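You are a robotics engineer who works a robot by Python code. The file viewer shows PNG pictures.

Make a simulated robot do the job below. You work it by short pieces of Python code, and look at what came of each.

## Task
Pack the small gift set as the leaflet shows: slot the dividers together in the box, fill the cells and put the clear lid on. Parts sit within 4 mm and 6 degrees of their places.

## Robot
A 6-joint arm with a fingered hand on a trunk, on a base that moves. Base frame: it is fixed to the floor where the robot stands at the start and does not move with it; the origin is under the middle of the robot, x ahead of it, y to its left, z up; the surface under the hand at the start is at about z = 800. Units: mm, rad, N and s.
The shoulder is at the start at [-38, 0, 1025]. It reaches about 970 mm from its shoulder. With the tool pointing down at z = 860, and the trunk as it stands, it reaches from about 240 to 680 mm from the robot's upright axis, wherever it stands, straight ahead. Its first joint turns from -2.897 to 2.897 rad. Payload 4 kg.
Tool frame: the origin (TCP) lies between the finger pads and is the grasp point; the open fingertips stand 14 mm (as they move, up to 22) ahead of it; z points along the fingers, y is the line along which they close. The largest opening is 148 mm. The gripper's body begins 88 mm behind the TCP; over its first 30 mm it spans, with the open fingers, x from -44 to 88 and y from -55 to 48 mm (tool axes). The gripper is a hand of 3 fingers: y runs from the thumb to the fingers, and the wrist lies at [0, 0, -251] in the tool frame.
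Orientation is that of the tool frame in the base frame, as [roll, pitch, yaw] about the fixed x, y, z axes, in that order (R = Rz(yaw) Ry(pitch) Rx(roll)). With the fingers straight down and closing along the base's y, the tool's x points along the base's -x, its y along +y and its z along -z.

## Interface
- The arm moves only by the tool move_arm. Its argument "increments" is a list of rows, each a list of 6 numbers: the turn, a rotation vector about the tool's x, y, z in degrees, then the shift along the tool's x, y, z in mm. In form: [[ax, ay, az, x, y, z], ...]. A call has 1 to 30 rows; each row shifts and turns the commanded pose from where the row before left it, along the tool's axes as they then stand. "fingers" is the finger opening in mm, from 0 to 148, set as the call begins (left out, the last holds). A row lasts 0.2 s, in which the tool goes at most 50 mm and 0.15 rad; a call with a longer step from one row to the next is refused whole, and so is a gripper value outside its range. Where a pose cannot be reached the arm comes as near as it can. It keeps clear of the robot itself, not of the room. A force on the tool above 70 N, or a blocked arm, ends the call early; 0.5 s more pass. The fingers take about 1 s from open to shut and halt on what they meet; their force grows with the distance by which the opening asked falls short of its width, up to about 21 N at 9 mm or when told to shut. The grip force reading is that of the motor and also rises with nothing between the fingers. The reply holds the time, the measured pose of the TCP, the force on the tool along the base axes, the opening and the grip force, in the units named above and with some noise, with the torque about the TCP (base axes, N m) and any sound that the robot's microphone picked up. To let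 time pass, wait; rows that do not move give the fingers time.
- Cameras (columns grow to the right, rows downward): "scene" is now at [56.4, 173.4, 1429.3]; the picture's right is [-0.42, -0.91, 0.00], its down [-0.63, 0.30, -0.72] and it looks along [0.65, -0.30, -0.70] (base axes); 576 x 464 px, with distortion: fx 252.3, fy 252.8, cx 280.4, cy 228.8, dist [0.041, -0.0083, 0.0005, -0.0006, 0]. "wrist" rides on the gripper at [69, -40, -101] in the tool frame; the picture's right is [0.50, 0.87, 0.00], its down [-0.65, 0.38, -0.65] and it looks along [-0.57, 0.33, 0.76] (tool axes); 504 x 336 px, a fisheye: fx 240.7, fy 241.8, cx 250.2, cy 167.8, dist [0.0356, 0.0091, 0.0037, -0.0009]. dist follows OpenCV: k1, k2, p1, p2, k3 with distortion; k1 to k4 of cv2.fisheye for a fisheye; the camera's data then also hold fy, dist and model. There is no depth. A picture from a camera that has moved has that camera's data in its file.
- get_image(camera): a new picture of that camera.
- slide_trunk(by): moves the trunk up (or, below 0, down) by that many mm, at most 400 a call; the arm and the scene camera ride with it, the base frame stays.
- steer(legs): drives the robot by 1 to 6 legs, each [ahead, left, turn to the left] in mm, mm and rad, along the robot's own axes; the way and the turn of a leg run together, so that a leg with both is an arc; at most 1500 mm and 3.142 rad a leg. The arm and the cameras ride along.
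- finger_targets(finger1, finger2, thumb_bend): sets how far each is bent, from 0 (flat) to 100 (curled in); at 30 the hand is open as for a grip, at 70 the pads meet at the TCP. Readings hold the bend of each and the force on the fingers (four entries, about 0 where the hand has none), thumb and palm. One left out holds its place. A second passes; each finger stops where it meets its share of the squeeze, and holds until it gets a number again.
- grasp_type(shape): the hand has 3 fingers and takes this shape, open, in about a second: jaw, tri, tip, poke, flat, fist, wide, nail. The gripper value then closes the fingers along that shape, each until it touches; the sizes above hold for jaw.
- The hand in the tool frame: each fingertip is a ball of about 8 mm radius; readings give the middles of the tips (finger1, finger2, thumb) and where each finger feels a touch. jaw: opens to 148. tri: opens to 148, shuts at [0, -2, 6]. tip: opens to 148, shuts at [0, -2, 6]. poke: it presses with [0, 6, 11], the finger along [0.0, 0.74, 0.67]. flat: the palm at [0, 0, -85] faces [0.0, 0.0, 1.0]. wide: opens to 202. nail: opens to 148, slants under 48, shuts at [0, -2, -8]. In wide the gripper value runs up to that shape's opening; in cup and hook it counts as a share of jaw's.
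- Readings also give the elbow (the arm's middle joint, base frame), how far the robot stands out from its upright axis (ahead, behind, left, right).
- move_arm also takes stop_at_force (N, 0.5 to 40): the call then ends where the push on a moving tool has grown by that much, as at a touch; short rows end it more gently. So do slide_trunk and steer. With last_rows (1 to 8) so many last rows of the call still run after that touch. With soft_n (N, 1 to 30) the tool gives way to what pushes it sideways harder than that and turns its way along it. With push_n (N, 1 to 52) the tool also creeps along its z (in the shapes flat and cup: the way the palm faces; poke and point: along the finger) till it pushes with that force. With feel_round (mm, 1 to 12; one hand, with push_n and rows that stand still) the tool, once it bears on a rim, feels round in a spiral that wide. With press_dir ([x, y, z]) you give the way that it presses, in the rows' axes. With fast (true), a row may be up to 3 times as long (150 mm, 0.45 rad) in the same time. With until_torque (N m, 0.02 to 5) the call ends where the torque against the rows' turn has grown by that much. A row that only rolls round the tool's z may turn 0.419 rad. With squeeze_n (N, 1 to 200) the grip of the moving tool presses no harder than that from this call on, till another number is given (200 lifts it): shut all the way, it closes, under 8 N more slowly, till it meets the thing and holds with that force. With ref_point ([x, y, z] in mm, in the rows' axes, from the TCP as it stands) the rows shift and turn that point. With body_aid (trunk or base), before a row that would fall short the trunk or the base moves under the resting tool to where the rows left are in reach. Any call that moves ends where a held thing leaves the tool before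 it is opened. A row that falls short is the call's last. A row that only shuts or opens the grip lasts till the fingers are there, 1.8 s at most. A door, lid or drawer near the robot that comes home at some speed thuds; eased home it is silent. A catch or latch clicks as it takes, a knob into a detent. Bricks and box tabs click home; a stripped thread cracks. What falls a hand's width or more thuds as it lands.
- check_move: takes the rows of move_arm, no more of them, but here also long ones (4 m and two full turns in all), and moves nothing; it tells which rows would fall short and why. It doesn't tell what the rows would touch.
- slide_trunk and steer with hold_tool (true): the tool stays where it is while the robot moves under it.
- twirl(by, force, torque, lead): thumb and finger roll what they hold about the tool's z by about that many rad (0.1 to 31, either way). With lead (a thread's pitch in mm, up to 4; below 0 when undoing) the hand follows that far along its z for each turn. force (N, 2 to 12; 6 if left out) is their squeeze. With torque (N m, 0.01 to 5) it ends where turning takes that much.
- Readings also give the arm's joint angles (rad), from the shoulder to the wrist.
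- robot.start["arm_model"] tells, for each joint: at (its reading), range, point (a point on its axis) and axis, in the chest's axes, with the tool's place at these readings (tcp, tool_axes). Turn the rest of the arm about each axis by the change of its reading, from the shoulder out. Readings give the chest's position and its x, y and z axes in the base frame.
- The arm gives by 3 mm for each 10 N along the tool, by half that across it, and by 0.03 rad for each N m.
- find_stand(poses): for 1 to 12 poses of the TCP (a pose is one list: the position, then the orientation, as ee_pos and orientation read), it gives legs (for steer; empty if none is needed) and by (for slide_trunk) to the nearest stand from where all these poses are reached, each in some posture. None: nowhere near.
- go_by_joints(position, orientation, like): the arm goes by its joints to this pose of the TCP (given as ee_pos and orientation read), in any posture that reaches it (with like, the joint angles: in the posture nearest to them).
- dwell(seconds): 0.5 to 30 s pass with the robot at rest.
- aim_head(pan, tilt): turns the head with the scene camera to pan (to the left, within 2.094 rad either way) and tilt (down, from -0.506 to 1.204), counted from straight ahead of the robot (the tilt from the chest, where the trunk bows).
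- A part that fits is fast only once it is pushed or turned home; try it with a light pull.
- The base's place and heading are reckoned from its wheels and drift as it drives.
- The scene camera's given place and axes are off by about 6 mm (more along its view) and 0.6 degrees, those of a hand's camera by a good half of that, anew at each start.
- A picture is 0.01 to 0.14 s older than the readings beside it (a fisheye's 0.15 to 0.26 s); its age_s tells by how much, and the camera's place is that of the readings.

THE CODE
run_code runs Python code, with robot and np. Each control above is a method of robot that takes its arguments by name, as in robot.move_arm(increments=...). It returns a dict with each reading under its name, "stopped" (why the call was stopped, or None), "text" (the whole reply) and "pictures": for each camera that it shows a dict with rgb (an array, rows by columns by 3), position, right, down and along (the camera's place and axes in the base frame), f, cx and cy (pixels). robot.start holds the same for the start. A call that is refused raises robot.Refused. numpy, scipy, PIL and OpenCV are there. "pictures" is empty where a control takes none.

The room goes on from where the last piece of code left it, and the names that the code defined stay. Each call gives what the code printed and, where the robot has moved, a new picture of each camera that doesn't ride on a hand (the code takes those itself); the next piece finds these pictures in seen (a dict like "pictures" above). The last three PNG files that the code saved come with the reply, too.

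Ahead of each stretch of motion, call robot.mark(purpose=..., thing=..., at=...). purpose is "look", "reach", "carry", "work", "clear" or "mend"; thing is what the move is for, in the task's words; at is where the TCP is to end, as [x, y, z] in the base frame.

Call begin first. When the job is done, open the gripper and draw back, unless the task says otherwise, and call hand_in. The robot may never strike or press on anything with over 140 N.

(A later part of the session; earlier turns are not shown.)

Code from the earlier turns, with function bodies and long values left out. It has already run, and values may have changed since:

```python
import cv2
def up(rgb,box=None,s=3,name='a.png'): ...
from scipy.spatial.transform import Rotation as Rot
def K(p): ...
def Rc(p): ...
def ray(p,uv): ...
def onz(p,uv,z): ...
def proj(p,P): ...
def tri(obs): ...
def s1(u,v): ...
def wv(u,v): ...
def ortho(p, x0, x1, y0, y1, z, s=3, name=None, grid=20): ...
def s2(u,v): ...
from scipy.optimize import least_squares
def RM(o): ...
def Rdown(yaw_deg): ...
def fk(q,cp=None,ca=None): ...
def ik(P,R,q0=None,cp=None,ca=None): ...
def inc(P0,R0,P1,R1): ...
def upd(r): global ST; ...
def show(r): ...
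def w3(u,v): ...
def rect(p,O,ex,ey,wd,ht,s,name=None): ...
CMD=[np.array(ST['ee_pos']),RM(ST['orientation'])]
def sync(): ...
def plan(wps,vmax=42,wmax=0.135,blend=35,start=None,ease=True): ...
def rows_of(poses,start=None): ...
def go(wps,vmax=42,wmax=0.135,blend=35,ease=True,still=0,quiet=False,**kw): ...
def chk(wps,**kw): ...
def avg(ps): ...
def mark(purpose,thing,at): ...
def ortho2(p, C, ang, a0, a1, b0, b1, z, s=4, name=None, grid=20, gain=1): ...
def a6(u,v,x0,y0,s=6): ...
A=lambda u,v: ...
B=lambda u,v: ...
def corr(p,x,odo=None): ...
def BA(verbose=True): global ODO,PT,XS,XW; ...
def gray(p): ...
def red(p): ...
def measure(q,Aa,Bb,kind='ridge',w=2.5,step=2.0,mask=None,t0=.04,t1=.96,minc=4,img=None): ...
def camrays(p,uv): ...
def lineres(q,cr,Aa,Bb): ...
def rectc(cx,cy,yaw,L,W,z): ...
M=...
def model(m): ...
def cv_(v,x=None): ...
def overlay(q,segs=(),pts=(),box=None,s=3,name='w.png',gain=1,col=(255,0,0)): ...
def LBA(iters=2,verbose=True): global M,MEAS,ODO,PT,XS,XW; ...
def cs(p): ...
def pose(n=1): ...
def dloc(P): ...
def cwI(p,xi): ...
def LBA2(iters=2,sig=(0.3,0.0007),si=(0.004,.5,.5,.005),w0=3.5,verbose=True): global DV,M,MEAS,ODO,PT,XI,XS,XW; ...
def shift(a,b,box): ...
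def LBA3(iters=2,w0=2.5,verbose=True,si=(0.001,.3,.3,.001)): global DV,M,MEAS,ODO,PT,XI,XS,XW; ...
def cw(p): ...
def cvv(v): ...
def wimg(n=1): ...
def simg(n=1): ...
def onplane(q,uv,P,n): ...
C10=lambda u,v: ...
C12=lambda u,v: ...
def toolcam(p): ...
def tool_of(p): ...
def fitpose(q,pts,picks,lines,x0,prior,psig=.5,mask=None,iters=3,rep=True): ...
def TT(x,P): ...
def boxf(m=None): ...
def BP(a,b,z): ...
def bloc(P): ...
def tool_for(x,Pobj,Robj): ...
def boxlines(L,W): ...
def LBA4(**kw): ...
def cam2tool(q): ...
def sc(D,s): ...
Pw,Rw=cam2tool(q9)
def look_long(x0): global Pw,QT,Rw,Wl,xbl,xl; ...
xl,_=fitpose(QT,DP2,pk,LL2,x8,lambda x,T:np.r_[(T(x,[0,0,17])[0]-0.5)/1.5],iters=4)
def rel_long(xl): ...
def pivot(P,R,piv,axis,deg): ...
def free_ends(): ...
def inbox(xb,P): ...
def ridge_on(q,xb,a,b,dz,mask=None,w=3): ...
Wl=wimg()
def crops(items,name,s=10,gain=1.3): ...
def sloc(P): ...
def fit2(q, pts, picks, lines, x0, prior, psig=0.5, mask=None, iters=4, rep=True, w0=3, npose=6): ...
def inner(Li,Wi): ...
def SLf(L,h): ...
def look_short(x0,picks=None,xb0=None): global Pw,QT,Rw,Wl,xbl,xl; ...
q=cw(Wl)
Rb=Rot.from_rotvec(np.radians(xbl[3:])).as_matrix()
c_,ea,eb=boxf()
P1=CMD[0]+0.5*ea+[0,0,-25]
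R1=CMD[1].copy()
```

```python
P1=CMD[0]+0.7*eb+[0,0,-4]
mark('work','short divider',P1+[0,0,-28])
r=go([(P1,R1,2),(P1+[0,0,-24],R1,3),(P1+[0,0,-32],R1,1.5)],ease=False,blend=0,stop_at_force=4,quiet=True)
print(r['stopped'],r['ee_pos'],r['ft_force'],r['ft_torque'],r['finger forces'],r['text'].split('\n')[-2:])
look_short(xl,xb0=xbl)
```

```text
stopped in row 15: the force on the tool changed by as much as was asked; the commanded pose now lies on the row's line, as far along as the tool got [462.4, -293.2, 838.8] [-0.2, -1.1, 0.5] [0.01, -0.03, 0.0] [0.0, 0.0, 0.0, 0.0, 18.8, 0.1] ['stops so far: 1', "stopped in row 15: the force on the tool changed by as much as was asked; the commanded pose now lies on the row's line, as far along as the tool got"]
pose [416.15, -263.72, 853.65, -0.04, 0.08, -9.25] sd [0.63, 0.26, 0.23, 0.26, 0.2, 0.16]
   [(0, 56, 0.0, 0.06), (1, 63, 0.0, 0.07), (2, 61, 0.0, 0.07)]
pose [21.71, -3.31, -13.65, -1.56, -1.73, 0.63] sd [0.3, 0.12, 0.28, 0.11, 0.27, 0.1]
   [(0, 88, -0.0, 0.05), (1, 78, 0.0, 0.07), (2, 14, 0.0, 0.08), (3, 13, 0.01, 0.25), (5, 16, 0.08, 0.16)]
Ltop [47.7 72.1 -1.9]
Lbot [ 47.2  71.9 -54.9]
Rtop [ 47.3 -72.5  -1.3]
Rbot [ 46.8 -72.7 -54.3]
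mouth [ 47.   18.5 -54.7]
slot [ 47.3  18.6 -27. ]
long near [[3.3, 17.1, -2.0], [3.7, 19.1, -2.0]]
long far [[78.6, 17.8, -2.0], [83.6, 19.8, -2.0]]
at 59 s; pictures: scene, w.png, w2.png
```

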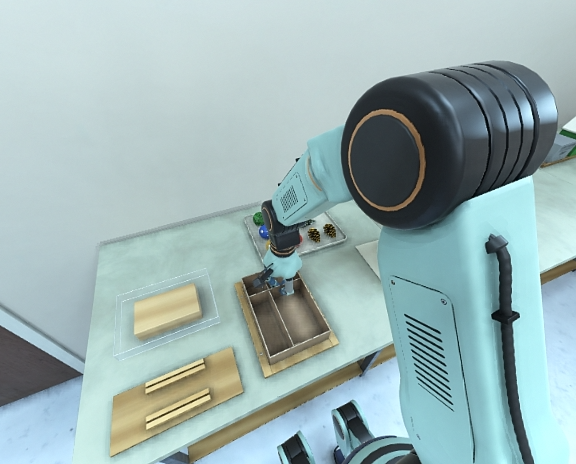

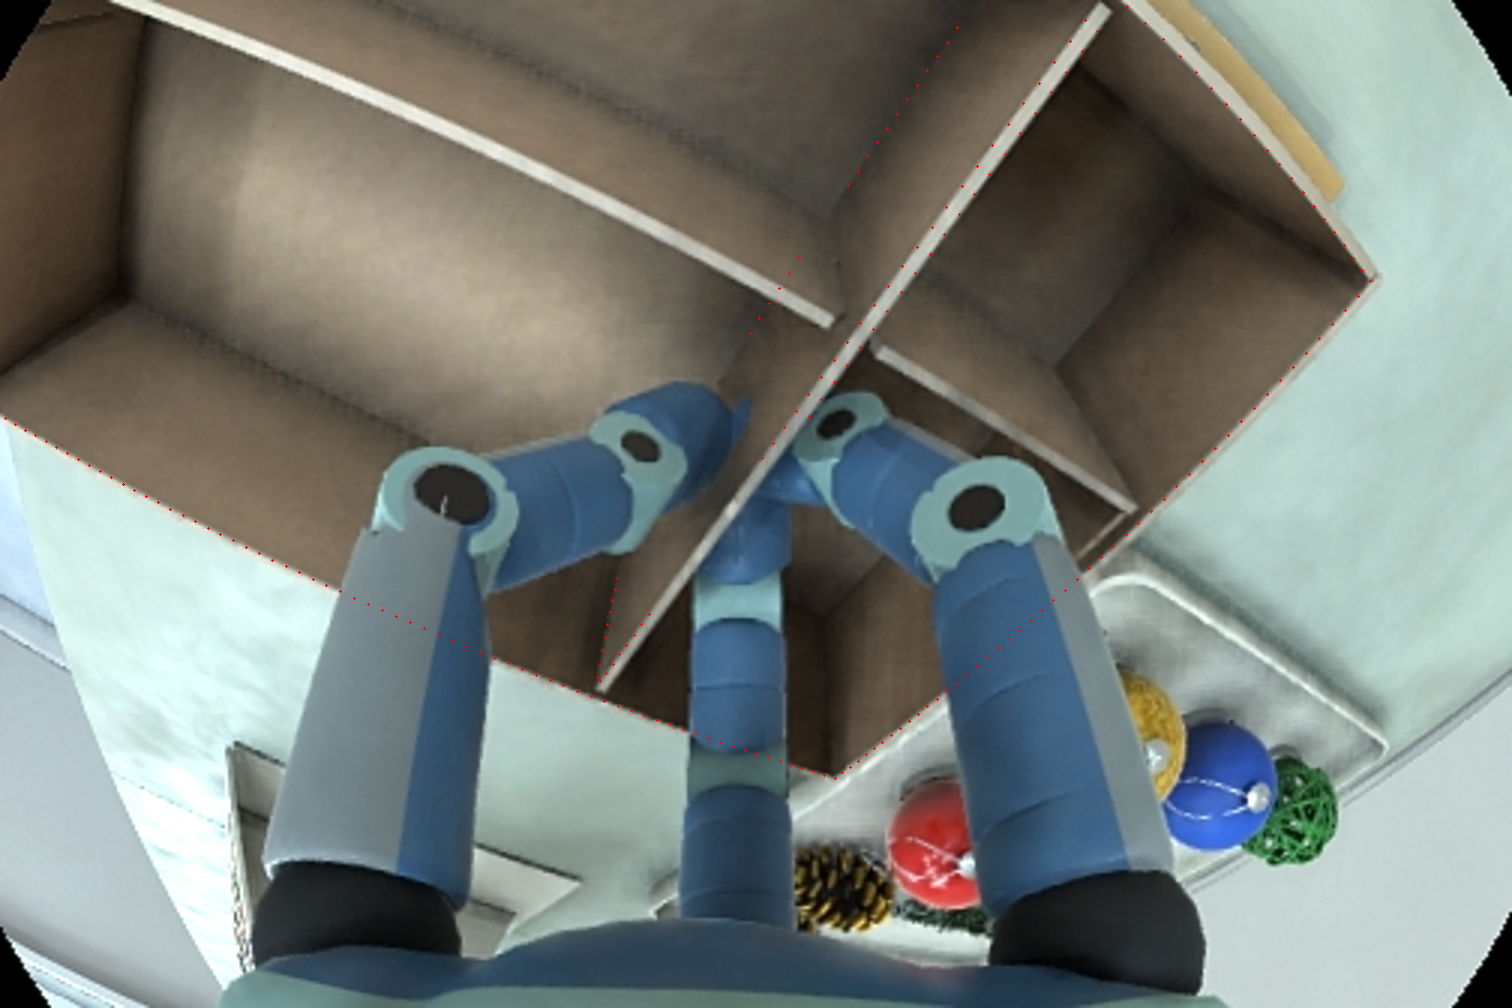

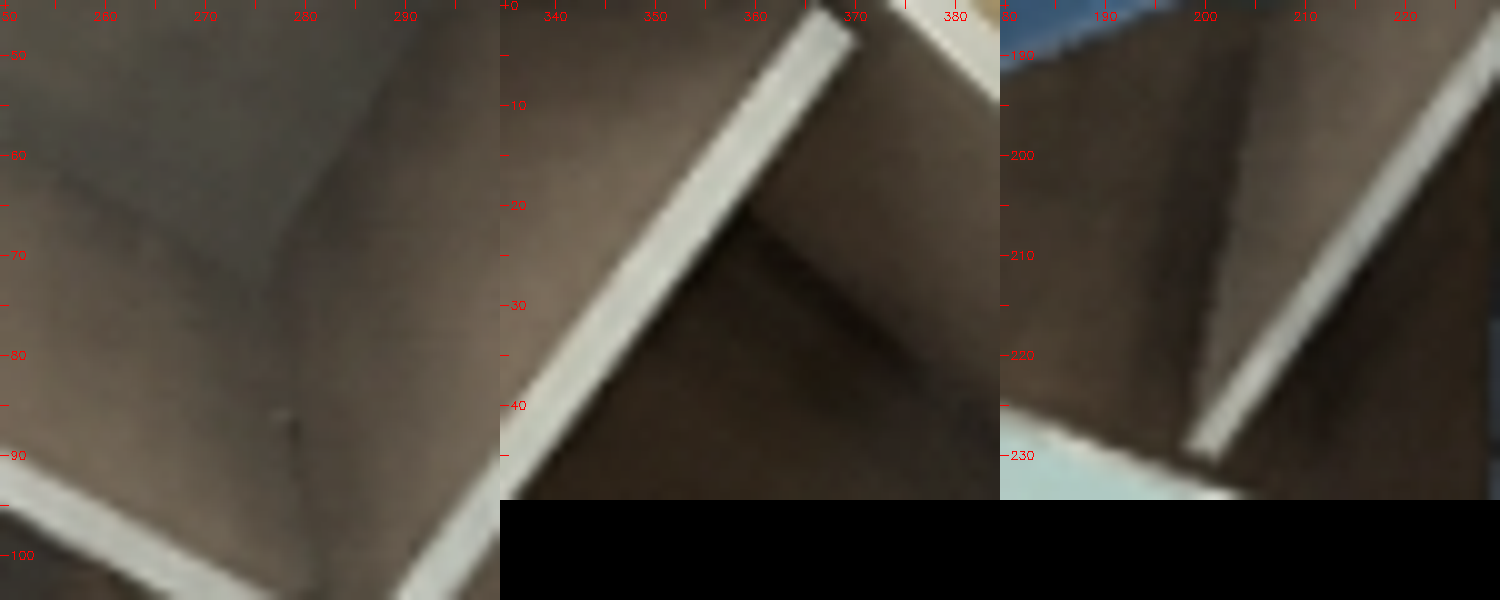

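```python
CMD[0]=np.array([P1[0],P1[1],839.0]);CMD[1]=R1.copy()
mark('clear','short divider',CMD[0]+[0,0,40])
r=go([],still=1,fingers=11,quiet=True)
r=go([],still=1,fingers=23)
r=go([(CMD[0]-R1[:,2]*40,R1)],vmax=20,quiet=True)
Rb1=Rdown(-69)
Hb=np.r_[PT['blue'][:2],895.]
mark('reach','blue ball',Hb)
r=go([(Hb+[-90,25,12],Rot.from_euler('z',-10,degrees=True).as_matrix()@Rb1),(Hb,Rb1)],fingers=68,still=2)
W20=wimg();overlay(cw(W20),[],[proj(cw(W20),PT[k])[0] for k in ('blue','red','gold','green')],s=3)
S20=simg();up(S20['rgb'],(225,190,365,390),6,'s2.png')
```

```text
{'stopped': None, 't': 61.0, 'ee_pos': [462.3, -293.2, 838.5], 'orientation': [-3.104, -0.024, 1.415], 'ft_force': [0.5, -0.6, 0.2], 'ft_torque': [0.03, -0.01, 0.0], 'width': 22.1, 'finger_force': 0.1, 'bend': [64.0, 64.0, 64.0], 'finger forces': [0.2, 0.0, 0.0, 0.0, 0.1, 0.0], 'fingertips': [[16.7, 10.2, 6.3], [-15.6, 9.8, 5.8], [1.0, -20.9, 6.3]]}
{'stopped': None, 't': 64.1, 'ee_pos': [676.8, -365.5, 895.3], 'orientation': [-3.14, 0.002, 1.931], 'ft_force': [0.8, -0.1, 0.4], 'ft_torque': [0.0, 0.0, -0.02], 'width': 66.8, 'finger_force': 0.1, 'bend': [52.0, 52.0, 52.0], 'finger forces': [0.0, 0.0, 0.1, 0.0, 0.0, 0.1], 'fingertips': [[36.7, 21.3, 6.1], [-36.2, 21.4, 5.2], [0.1, -40.8, 5.4]]}
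at 64 s; pictures: scene, w.png, s2.png
```

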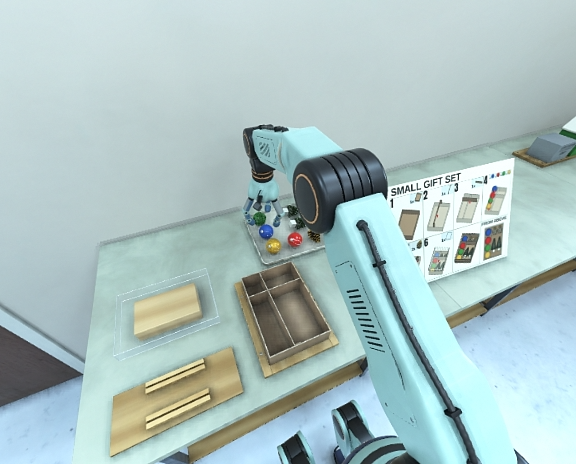

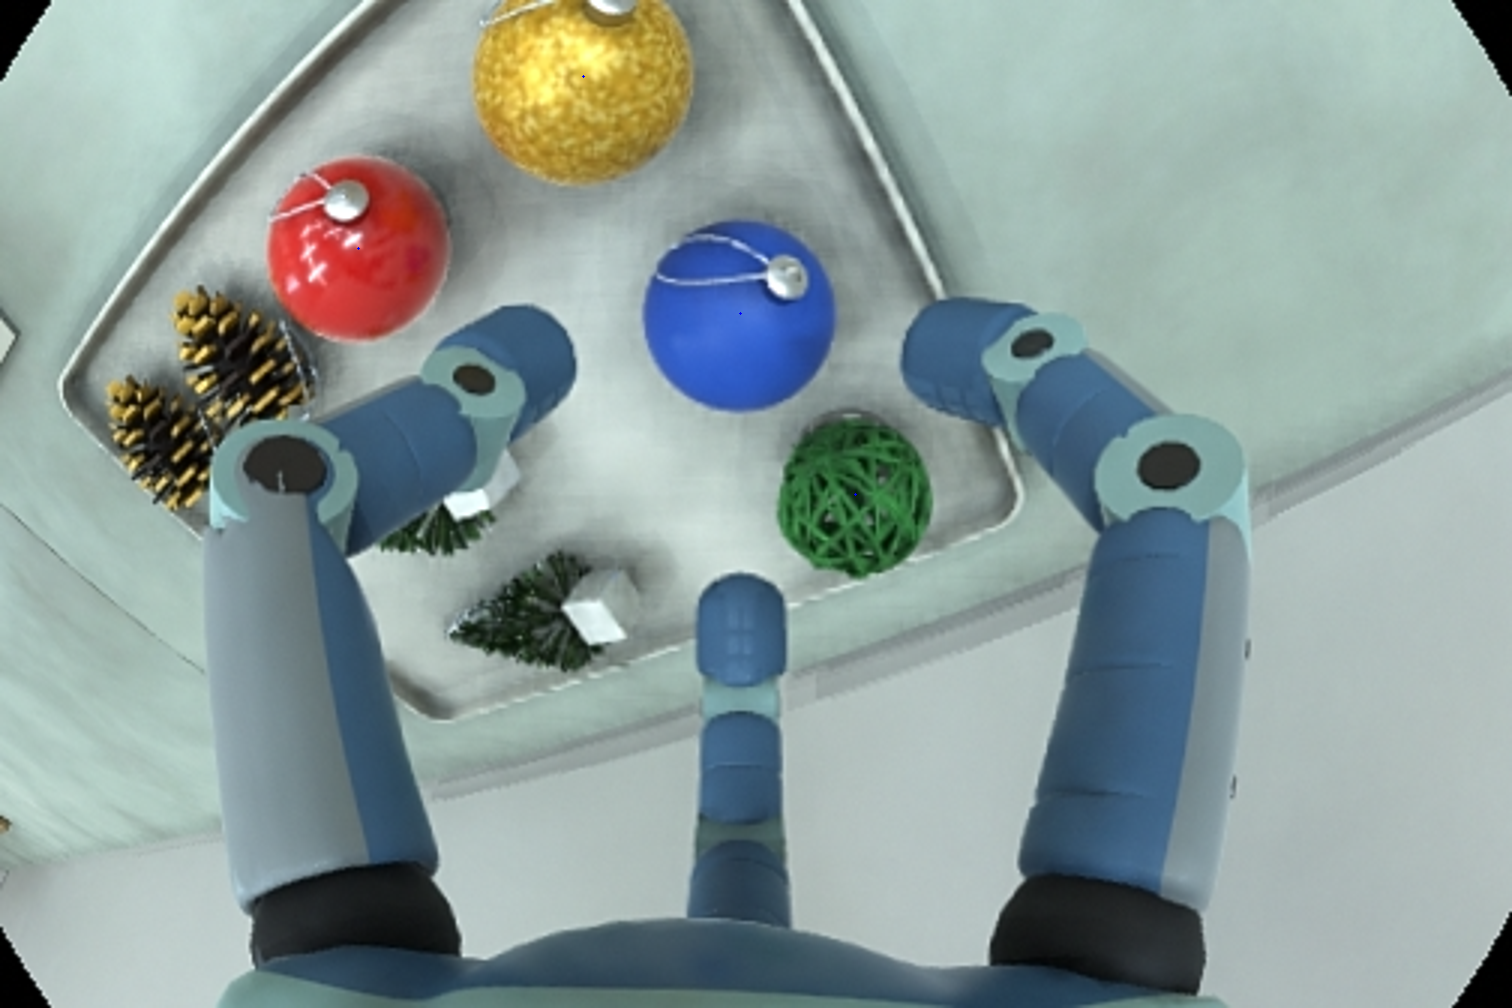

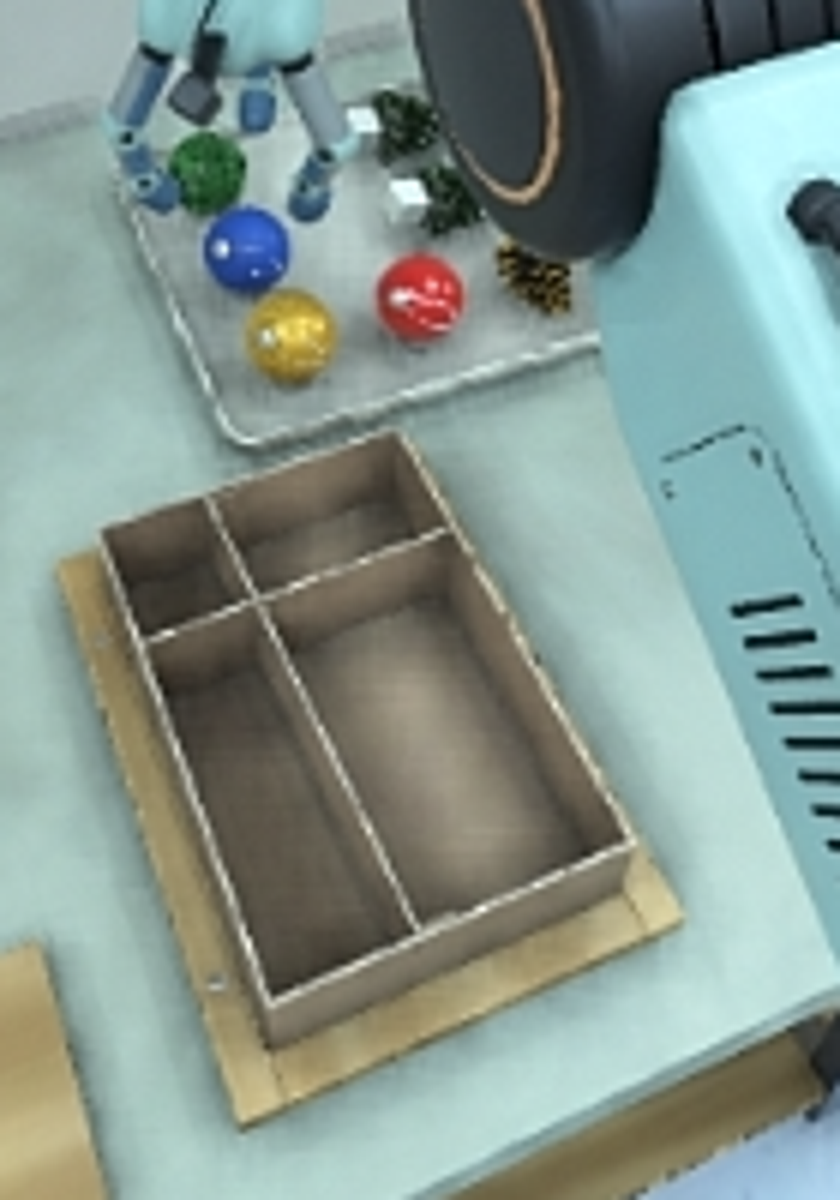

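```python
def colscore(rgb,name):
    f=rgb.astype(np.float32);r_,g_,b_=f[...,0],f[...,1],f[...,2];s=r_+g_+b_+30
    return {'blue':(b_-(r_+g_)/2),'red':(r_-(g_+b_)/2),'gold':((r_+g_)/2-b_),'green':(g_-(r_+b_)/2)}[name]
def ballfit(q,name,C,R=25,mask=None,iters=3,rep=True,w=6,thr=18):
    img=colscore(q['rgb'],name);o=q['position'];d=np.array(C,float)-o;D=np.linalg.norm(d);d/=D;al=np.arcsin(R/D)
    for it in range(iters):
        e1=np.cross(d,[0.3,0.9,0.1]);e1/=np.linalg.norm(e1);e2=np.cross(d,e1);rays=[]
        ww=w if it==0 else 3
        for ph in np.linspace(0,2*np.pi,90,endpoint=False):
            aa=al+np.linspace(-ww,ww,61)/245;dirs=np.cos(aa)[:,None]*d+np.sin(aa)[:,None]*(np.cos(ph)*e1+np.sin(ph)*e2)
            uv=proj(q,o+100*dirs)
            if uv.min()<1 or uv[:,0].max()>502 or uv[:,1].max()>334: continue
            if mask is not None and mask[uv[:,1].round().astype(int),uv[:,0].round().astype(int)].any(): continue
            pr=cv2.remap(img,uv[:,0:1].astype(np.float32),uv[:,1:2].astype(np.float32),cv2.INTER_LINEAR)[:,0];k=int(round(1.2/(2*ww/60)))
            g=pr[:-2*k]-pr[2*k:];i=np.argmax(g)
            if g[i]>thr and 0<i<len(g)-1: rays.append(dirs[i+k])
        rays=np.array(rays)
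        def f(x):
            dd=d+x[0]*e1+x[1]*e2;dd/=np.linalg.norm(dd);return (np.arccos(rays@dd)-x[2])*245
        s=least_squares(f,[0,0,al],loss='cauchy',f_scale=.4);d=d+s.x[0]*e1+s.x[1]*e2;d/=np.linalg.norm(d);al=s.x[2]
    C=o+d*R/np.sin(al)
    if rep: print(name,'n',len(rays),'inl',(np.abs(s.fun)<.6).sum(),'C',C)
    return C,d,al
q=cw(W20)
for k in ('blue','red','gold','green'):
    C,d,al=ballfit(q,k,PT[k]);Cz=q['position']+d*(825.5-q['position'][2])/d[2];print('   at z825.5',Cz,'R',round(np.linalg.norm(Cz-q['position'])*np.sin(al),2),'BA',PT[k])
def hit(q,uv,C,R):
    d=ray(q,uv)[0];o=q['position']-C;b=o@d;t=-b-np.sqrt(max(0,b*b-(o@o-R*R)));return (o+t*d)/R
for k,uv in dict(blue=(787,277),red=(346,200),gold=(612,0)).items(): print(k,'cap dir',hit(q,w3(*uv),PT[k],29).round(2).tolist())
print(cam2tool(q)[0])
```

```text
blue n 90 inl 87 C [ 680.5 -366.7  821.9]
   at z825.5 [ 679.1 -365.5  825.5] R 24.48 BA [ 678.9 -364.9  824.8]
red n 90 inl 86 C [ 595.9 -432.1  819.4]
   at z825.5 [ 596.6 -427.9  825.5] R 24.13 BA [ 596.5 -427.2  825.7]
gold n 64 inl 61 C [ 609.5 -354.3  821.5]
   at z825.5 [ 609.6 -353.3  825.5] R 24.42 BA [ 609.4 -352.9  825.5]
green n 79 inl 58 C [ 754.2 -380.2  818.5]
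   at z825.5 [ 748.8 -377.4  825.5] R 24.0 BA [ 749.1 -377.1  823.3]
blue cap dir [-0.25, 0.69, 0.68]
red cap dir [-0.24, 0.72, 0.66]
gold cap dir [-0.21, 0.68, 0.71]
[ 679.2 -365.   894.5]
at 64 s; pictures: none, as the robot has not moved
```

```python
Gb=np.array([679.2,-365.7,840.])
mark('reach','blue ball',Gb)
r=go([(Gb,Rb1)],vmax=22,quiet=True)
r=go([],still=1,fingers=0,squeeze_n=7)
mark('carry','blue ball',Gb+[0,0,30])
r=go([(Gb+[0,0,30],Rb1)],vmax=15)
W21=wimg();up(W21['rgb'],None,3,'w.png')
QT=toolcam(W21);Ct,d,al=ballfit(QT,'blue',[0,0,15],24.5)
```

```text
{'stopped': None, 't': 66.6, 'ee_pos': [678.9, -367.4, 838.8], 'orientation': [-3.141, 0.004, 1.931], 'ft_force': [-0.7, 0.1, -0.1], 'ft_torque': [-0.03, 0.01, 0.0], 'width': 45.1, 'finger_force': 6.7, 'bend': [57.0, 58.0, 58.0], 'finger forces': [1.4, 1.5, 0.0, 0.0, 1.6, 0.1], 'fingertips': [[28.1, 15.7, 5.6], [-26.4, 14.6, 6.4], [-0.3, -31.3, 6.1]]}
{'stopped': None, 't': 67.8, 'ee_pos': [678.4, -366.9, 868.5], 'orientation': [-3.141, 0.004, 1.931], 'ft_force': [-0.4, 0.2, 0.4], 'ft_torque': [-0.01, 0.02, 0.0], 'width': 44.0, 'finger_force': 7.2, 'bend': [57.0, 58.0, 58.0], 'finger forces': [6.7, 6.1, 0.1, 0.0, 7.2, 0.0], 'fingertips': [[27.6, 16.0, 6.5], [-26.2, 14.6, 5.2], [-0.5, -29.1, 6.2]]}
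blue n 73 inl 71 C [ 0.7  1.7 12. ]
at 68 s; pictures: scene, w.png
```

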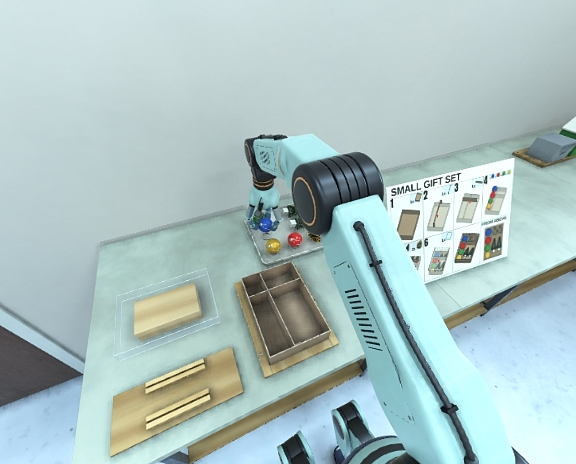

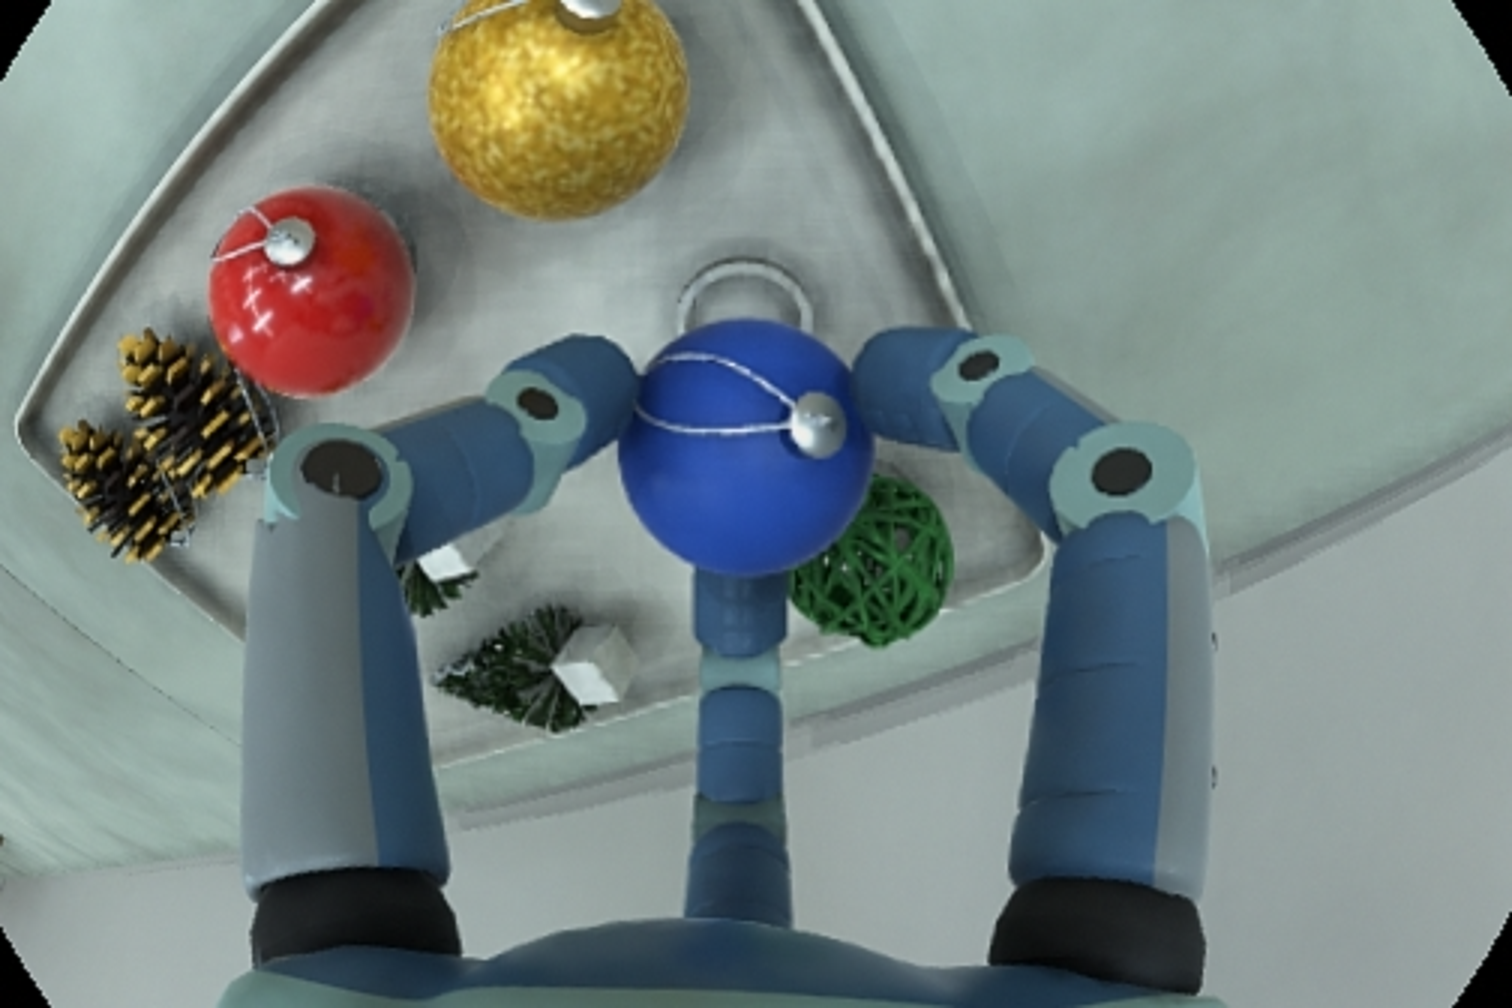

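```python
M['bx'],M['by']=416.2,-264.2
Rp=Rdown(-9)
def over(a,b,z,R,Ct): 
    P=BP(a,b,z);o=R@np.array([Ct[0],Ct[1],Ct[2]]);P[:2]-=o[:2];return P
Ph=over(77.8,46.6,884,Rp,Ct)
mark('carry','blue ball',Ph)
r=go([(np.r_[Gb[:2]+[-15,10],908],None,30),(Ph+[8,-5,28],Rp),(Ph,Rp,14)],blend=35,still=2)
mb=np.zeros((336,504),np.uint8)
cv2.fillPoly(mb,[(np.array([(230,1008),(235,520),(270,420),(380,415),(480,380),(560,320),(640,330),(740,300),(850,325),(1000,320),(1120,410),(1210,440),(1225,940),(1300,1008),(985,940),(1035,560),(940,465),(885,460),(860,540),(800,590),(800,905),(685,905),(685,590),(620,520),(600,460),(545,520),(420,580),(470,940)])/3).astype(np.int32)],1)
def look_box(mask=None,name='w.png',xb0=None,rep=True):
    global Wl,xbl,Pw,Rw,QT
    Wl=wimg();QT=toolcam(Wl);q=cw(Wl);mask=mb if mask is None else mask
    def LN(x): return inner(215,147)+[((-100,17.7+x[6],-2),(40,17.7+x[6],-2),(0,1,0)),((-100,19.7+x[6],-2),(40,19.7+x[6],-2),(0,-1,0)),((46+x[7],-70,-2),(46+x[7],12,-2),(1,0,0)),((48+x[7],-70,-2),(48+x[7],12,-2),(-1,0,0))]
    xbl=fit2(q,{},{},LN,[M['bx'],M['by'],M['bz'],0,0,M['byaw'],0,0] if xb0 is None else xb0,lambda x:np.r_[x[3]/.5,x[4]/.5,x[6]/1,x[7]/1,(x[:3]-[M['bx'],M['by'],M['bz']])/3],mask=mask,iters=5,rep=rep)
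    Pw,Rw=cam2tool(q);print('tool in box',inbox(xbl[:6],Pw))
    overlay(q,[(TT(xbl[:6],a),TT(xbl[:6],b)) for a,b,_ in LN(xbl)],s=3,gain=1.1,name=name)
    return q
q=look_box()
Ct,d,al=ballfit(QT,'blue',Ct,24.5);print('ball in box',inbox(xbl[:6],Pw+Rw@Ct))
```

```text
{'stopped': None, 't': 70.9, 'ee_pos': [499.9, -233.1, 883.8], 'orientation': [-3.14, -0.002, 2.979], 'ft_force': [-0.1, 0.3, 0.2], 'ft_torque': [-0.04, 0.01, 0.0], 'width': 43.7, 'finger_force': 6.8, 'bend': [57.0, 59.0, 59.0], 'finger forces': [6.9, 6.1, 0.0, 0.0, 6.6, 0.1], 'fingertips': [[27.6, 16.0, 6.5], [-25.2, 15.4, 5.7], [-0.5, -29.1, 6.2]]}
pose [416.33, -263.95, 854.11, -0.13, 0.11, -8.5, 1.02, 0.9] sd [0.29, 0.36, 0.3, 0.34, 0.29, 0.13, 0.27, 0.28]
   [(0, 64, -0.0, 0.27), (1, 41, -0.0, 0.11), (2, 45, 0.0, 0.3), (4, 29, -0.1, 0.46), (5, 30, 0.05, 0.49), (6, 69, -0.0, 0.08), (7, 68, 0.0, 0.09)]
tool in box [80.1 43.6 28.9]
blue n 74 inl 73 C [ 1.2  1.7 12.1]
ball in box [79.  45.3 16.8]
at 71 s; pictures: scene, w.png
```

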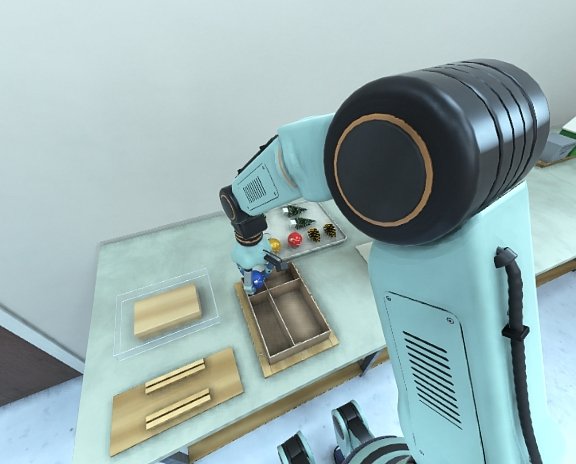

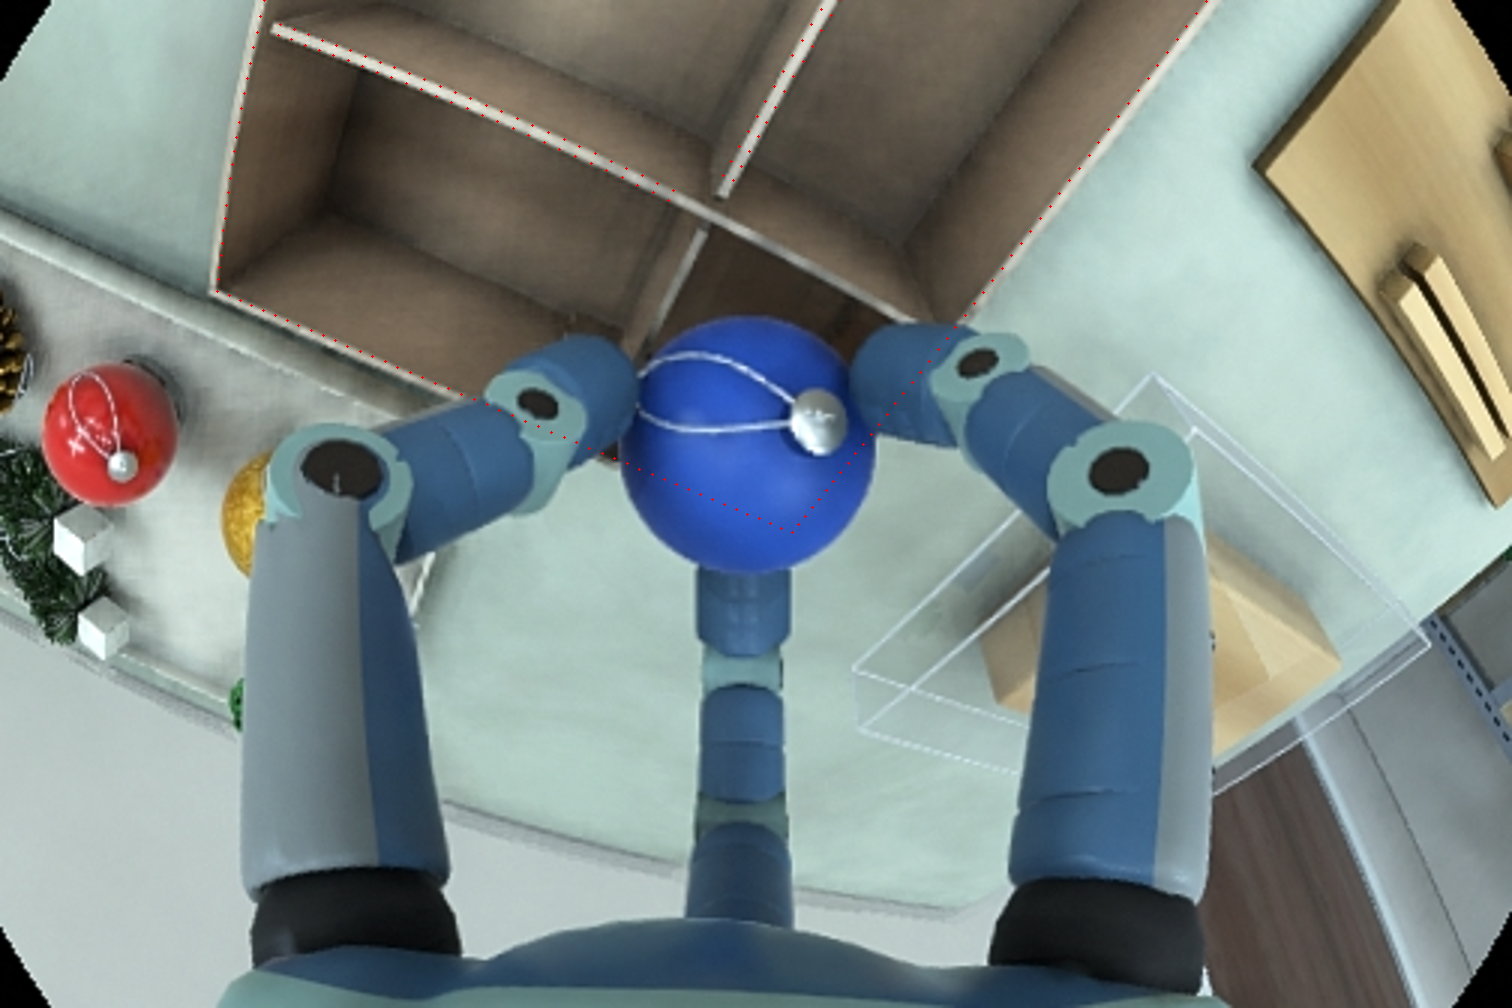

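```python
ortho2(q,xbl,xbl[5],-20,115,-80,80,xbl[2]-2,5,'o1.png',grid=10,gain=1.2)
P1=CMD[0]-0.8*ea+1.6*eb+[0,0,-4]
mark('carry','blue ball',P1+[0,0,-9.5])
r=go([(P1,Rp,4),(P1+[0,0,-9.5],Rp,3)],ease=False,blend=0,stop_at_force=1.5,still=1)
Wl=wimg();up(Wl['rgb'],None,3,'w.png')
```

```text
{'stopped': None, 't': 72.3, 'ee_pos': [500.3, -230.8, 869.6], 'orientation': [-3.14, -0.002, 2.977], 'ft_force': [0.2, -0.8, 0.1], 'ft_torque': [0.0, 0.02, -0.02], 'width': 43.2, 'finger_force': 7.1, 'bend': [57.0, 58.0, 59.0], 'finger forces': [6.7, 6.0, 0.0, 0.0, 6.6, 0.0], 'fingertips': [[27.6, 16.0, 6.5], [-26.0, 15.6, 5.4], [-0.5, -29.1, 6.2]]}
at 72 s; pictures: scene, o1.png, w.png
```

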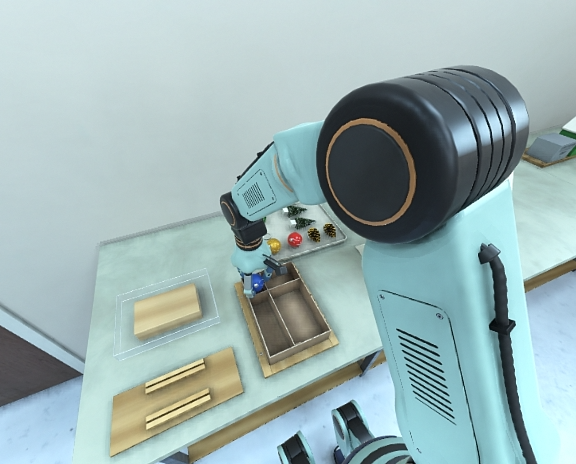

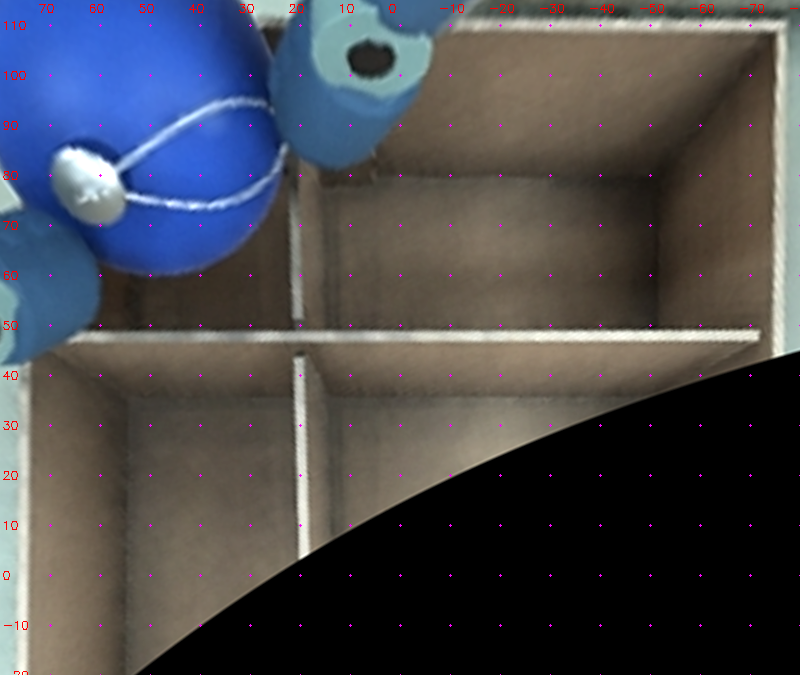

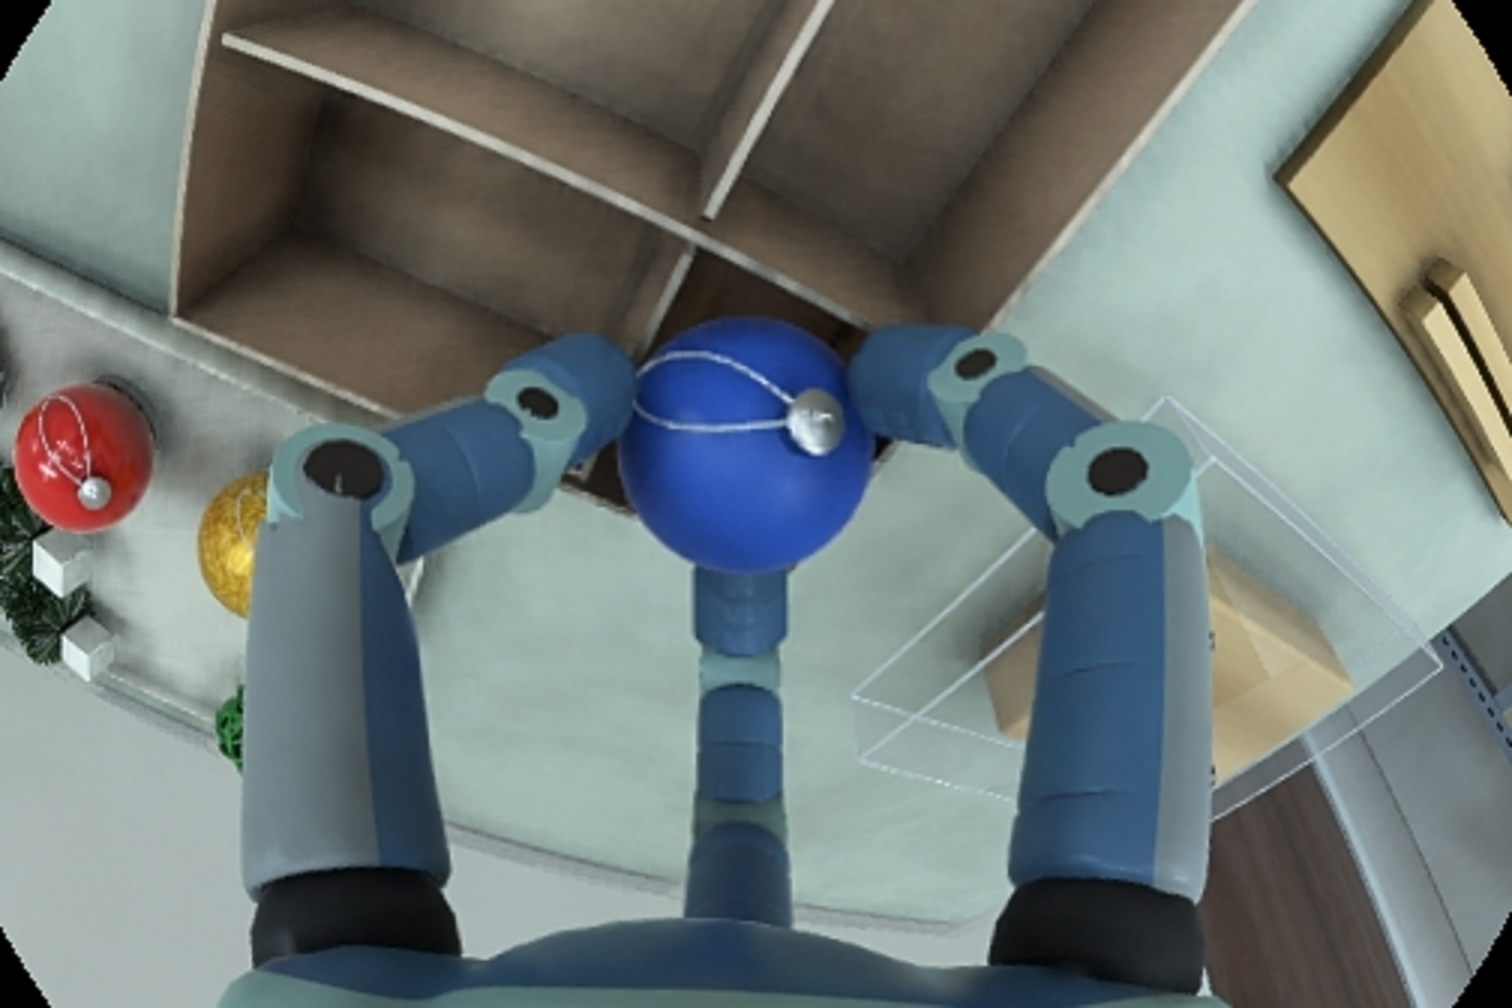

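```python
mark('clear','blue ball',CMD[0])
r=go([],still=3,fingers=56)
q=look_box(xb0=xbl)
C,d,al=ballfit(q,'blue',TT(xbl[:6],(78,47,-30.5)),24.5,thr=10);Cz=q['position']+d*(xbl[2]-30.5-q['position'][2])/d[2];print(inbox(xbl[:6],C),inbox(xbl[:6],Cz))
```

```text
{'stopped': None, 't': 73.9, 'ee_pos': [499.2, -231.5, 871.0], 'orientation': [3.141, 0.0, 2.979], 'ft_force': [-2.1, 0.2, 4.6], 'ft_torque': [0.04, -0.09, 0.04], 'width': 56.9, 'finger_force': 0.0, 'bend': [55.0, 53.0, 55.0], 'finger forces': [0.1, 3.7, 0.1, 0.0, 0.0, 0.1], 'fingertips': [[32.1, 18.2, 6.0], [-32.9, 19.8, 6.4], [-0.6, -35.7, 5.9]]}
pose [418.03, -263.86, 855.35, 0.5, -0.17, -8.41, 0.17, 0.35] sd [0.32, 0.31, 0.28, 0.26, 0.26, 0.15, 0.24, 0.29]
   [(0, 64, -0.01, 0.3), (1, 41, 0.03, 0.15), (2, 50, 0.01, 0.3), (4, 34, -0.05, 0.55), (5, 35, 0.0, 0.56), (6, 30, 0.02, 0.73), (7, 34, 0.04, 0.67)]
tool in box [77.6 44.7 15.4]
blue n 66 inl 57 C [ 500.  -226.3  824.9]
[ 75.5  48.9 -31.1] [ 75.5  48.9 -31.1]
at 74 s; pictures: scene, w.png
```

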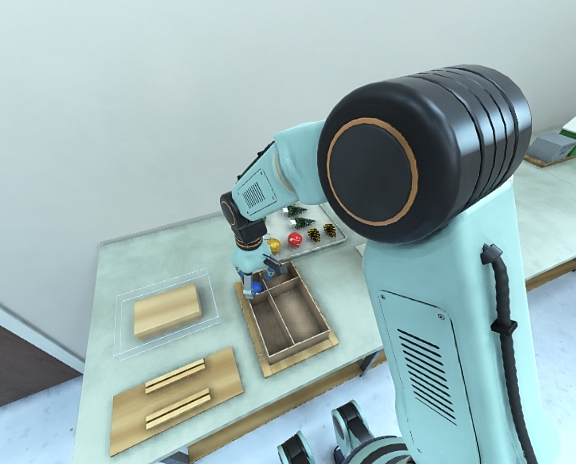

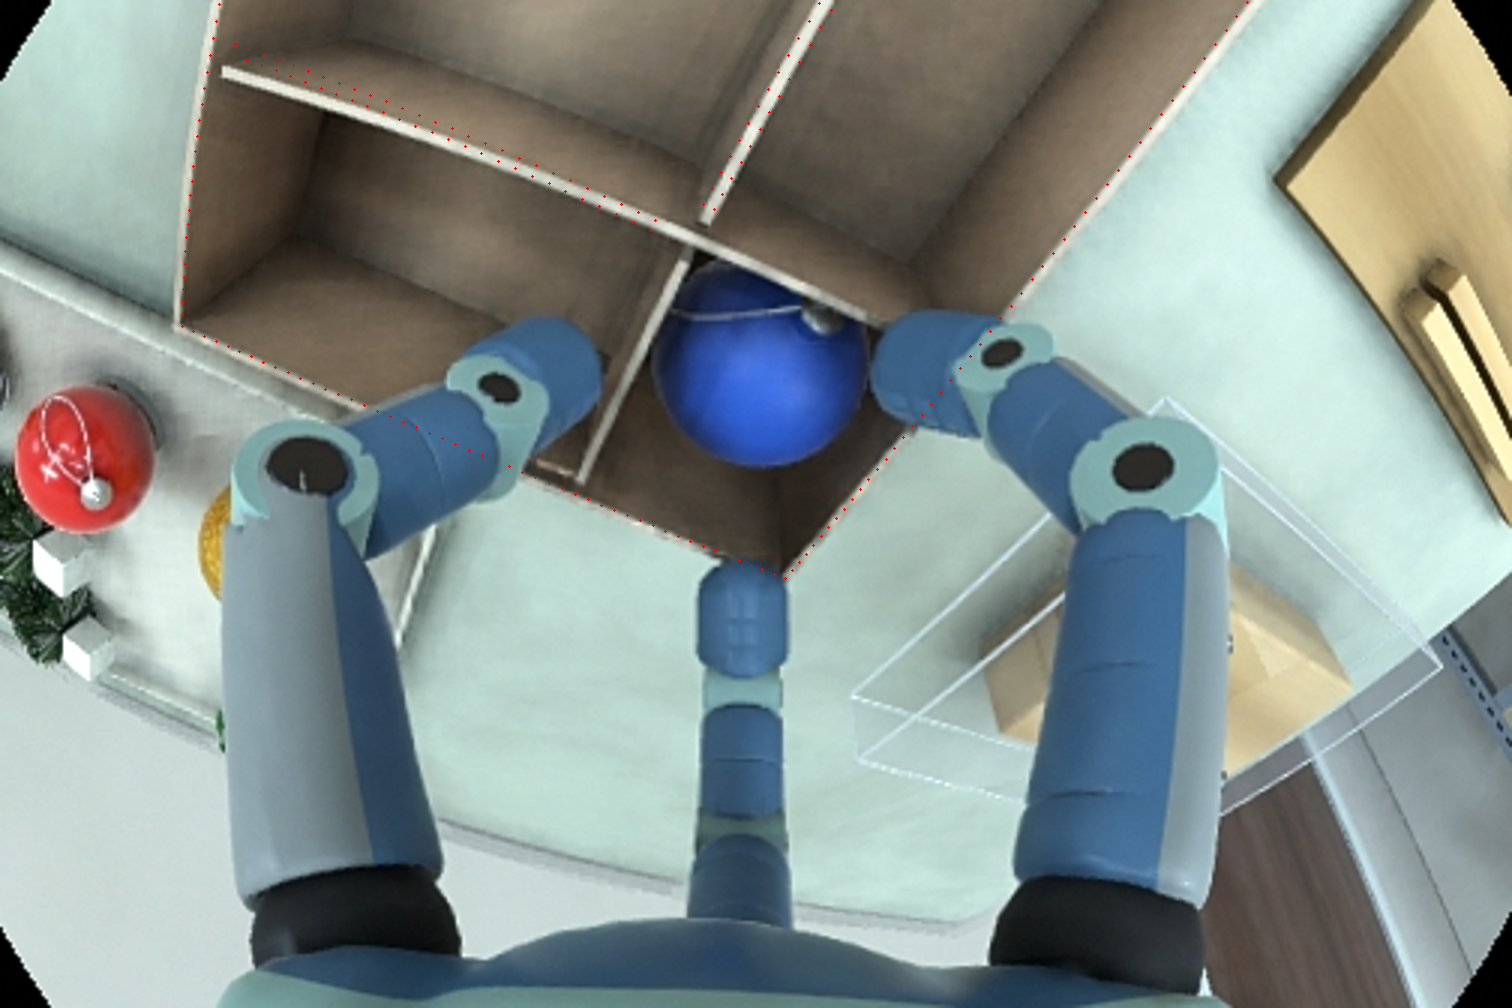

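```python
mark('clear','blue ball',CMD[0]+[0,0,35])
r=go([(CMD[0]+[0,0,35],Rp)],vmax=18,still=2)
q=look_box(xb0=np.r_[M['bx']+1,M['by'],M['bz'],0,0,-8.8,0,0])
ortho2(q,xbl,xbl[5],-40,115,-80,80,xbl[2]-2,5,'o1.png',grid=10,gain=1.2)
S22=simg();qs=cs(S22);ortho2(qs,(M['bx']-1.2,M['by']),M['byaw'],-120,120,-85,85,851.5,4,'o2.png',grid=10);
```

```text
{'stopped': None, 't': 75.1, 'ee_pos': [500.1, -230.7, 905.3], 'orientation': [-3.14, -0.002, 2.977], 'ft_force': [-0.5, 0.2, 0.6], 'ft_torque': [0.0, -0.01, 0.0], 'width': 55.7, 'finger_force': 0.1, 'bend': [55.0, 55.0, 55.0], 'finger forces': [0.0, 0.0, 0.0, 0.0, 0.0, 0.0], 'fingertips': [[32.1, 18.2, 6.0], [-32.7, 17.7, 6.0], [-0.6, -35.7, 5.9]]}
pose [418.22, -264.81, 855.08, 0.04, 0.05, -8.9, -0.03, 0.3] sd [0.28, 0.31, 0.34, 0.35, 0.29, 0.14, 0.24, 0.27]
   [(0, 63, 0.01, 0.16), (1, 38, -0.01, 0.19), (2, 40, 0.0, 0.17), (4, 26, 0.1, 0.47), (5, 27, 0.01, 0.54), (6, 31, -0.06, 0.74), (7, 24, 0.17, 0.71)]
tool in box [76.4 45.2 49.6]
at 75 s; pictures: scene, w.png, o1.png, o2.png
```

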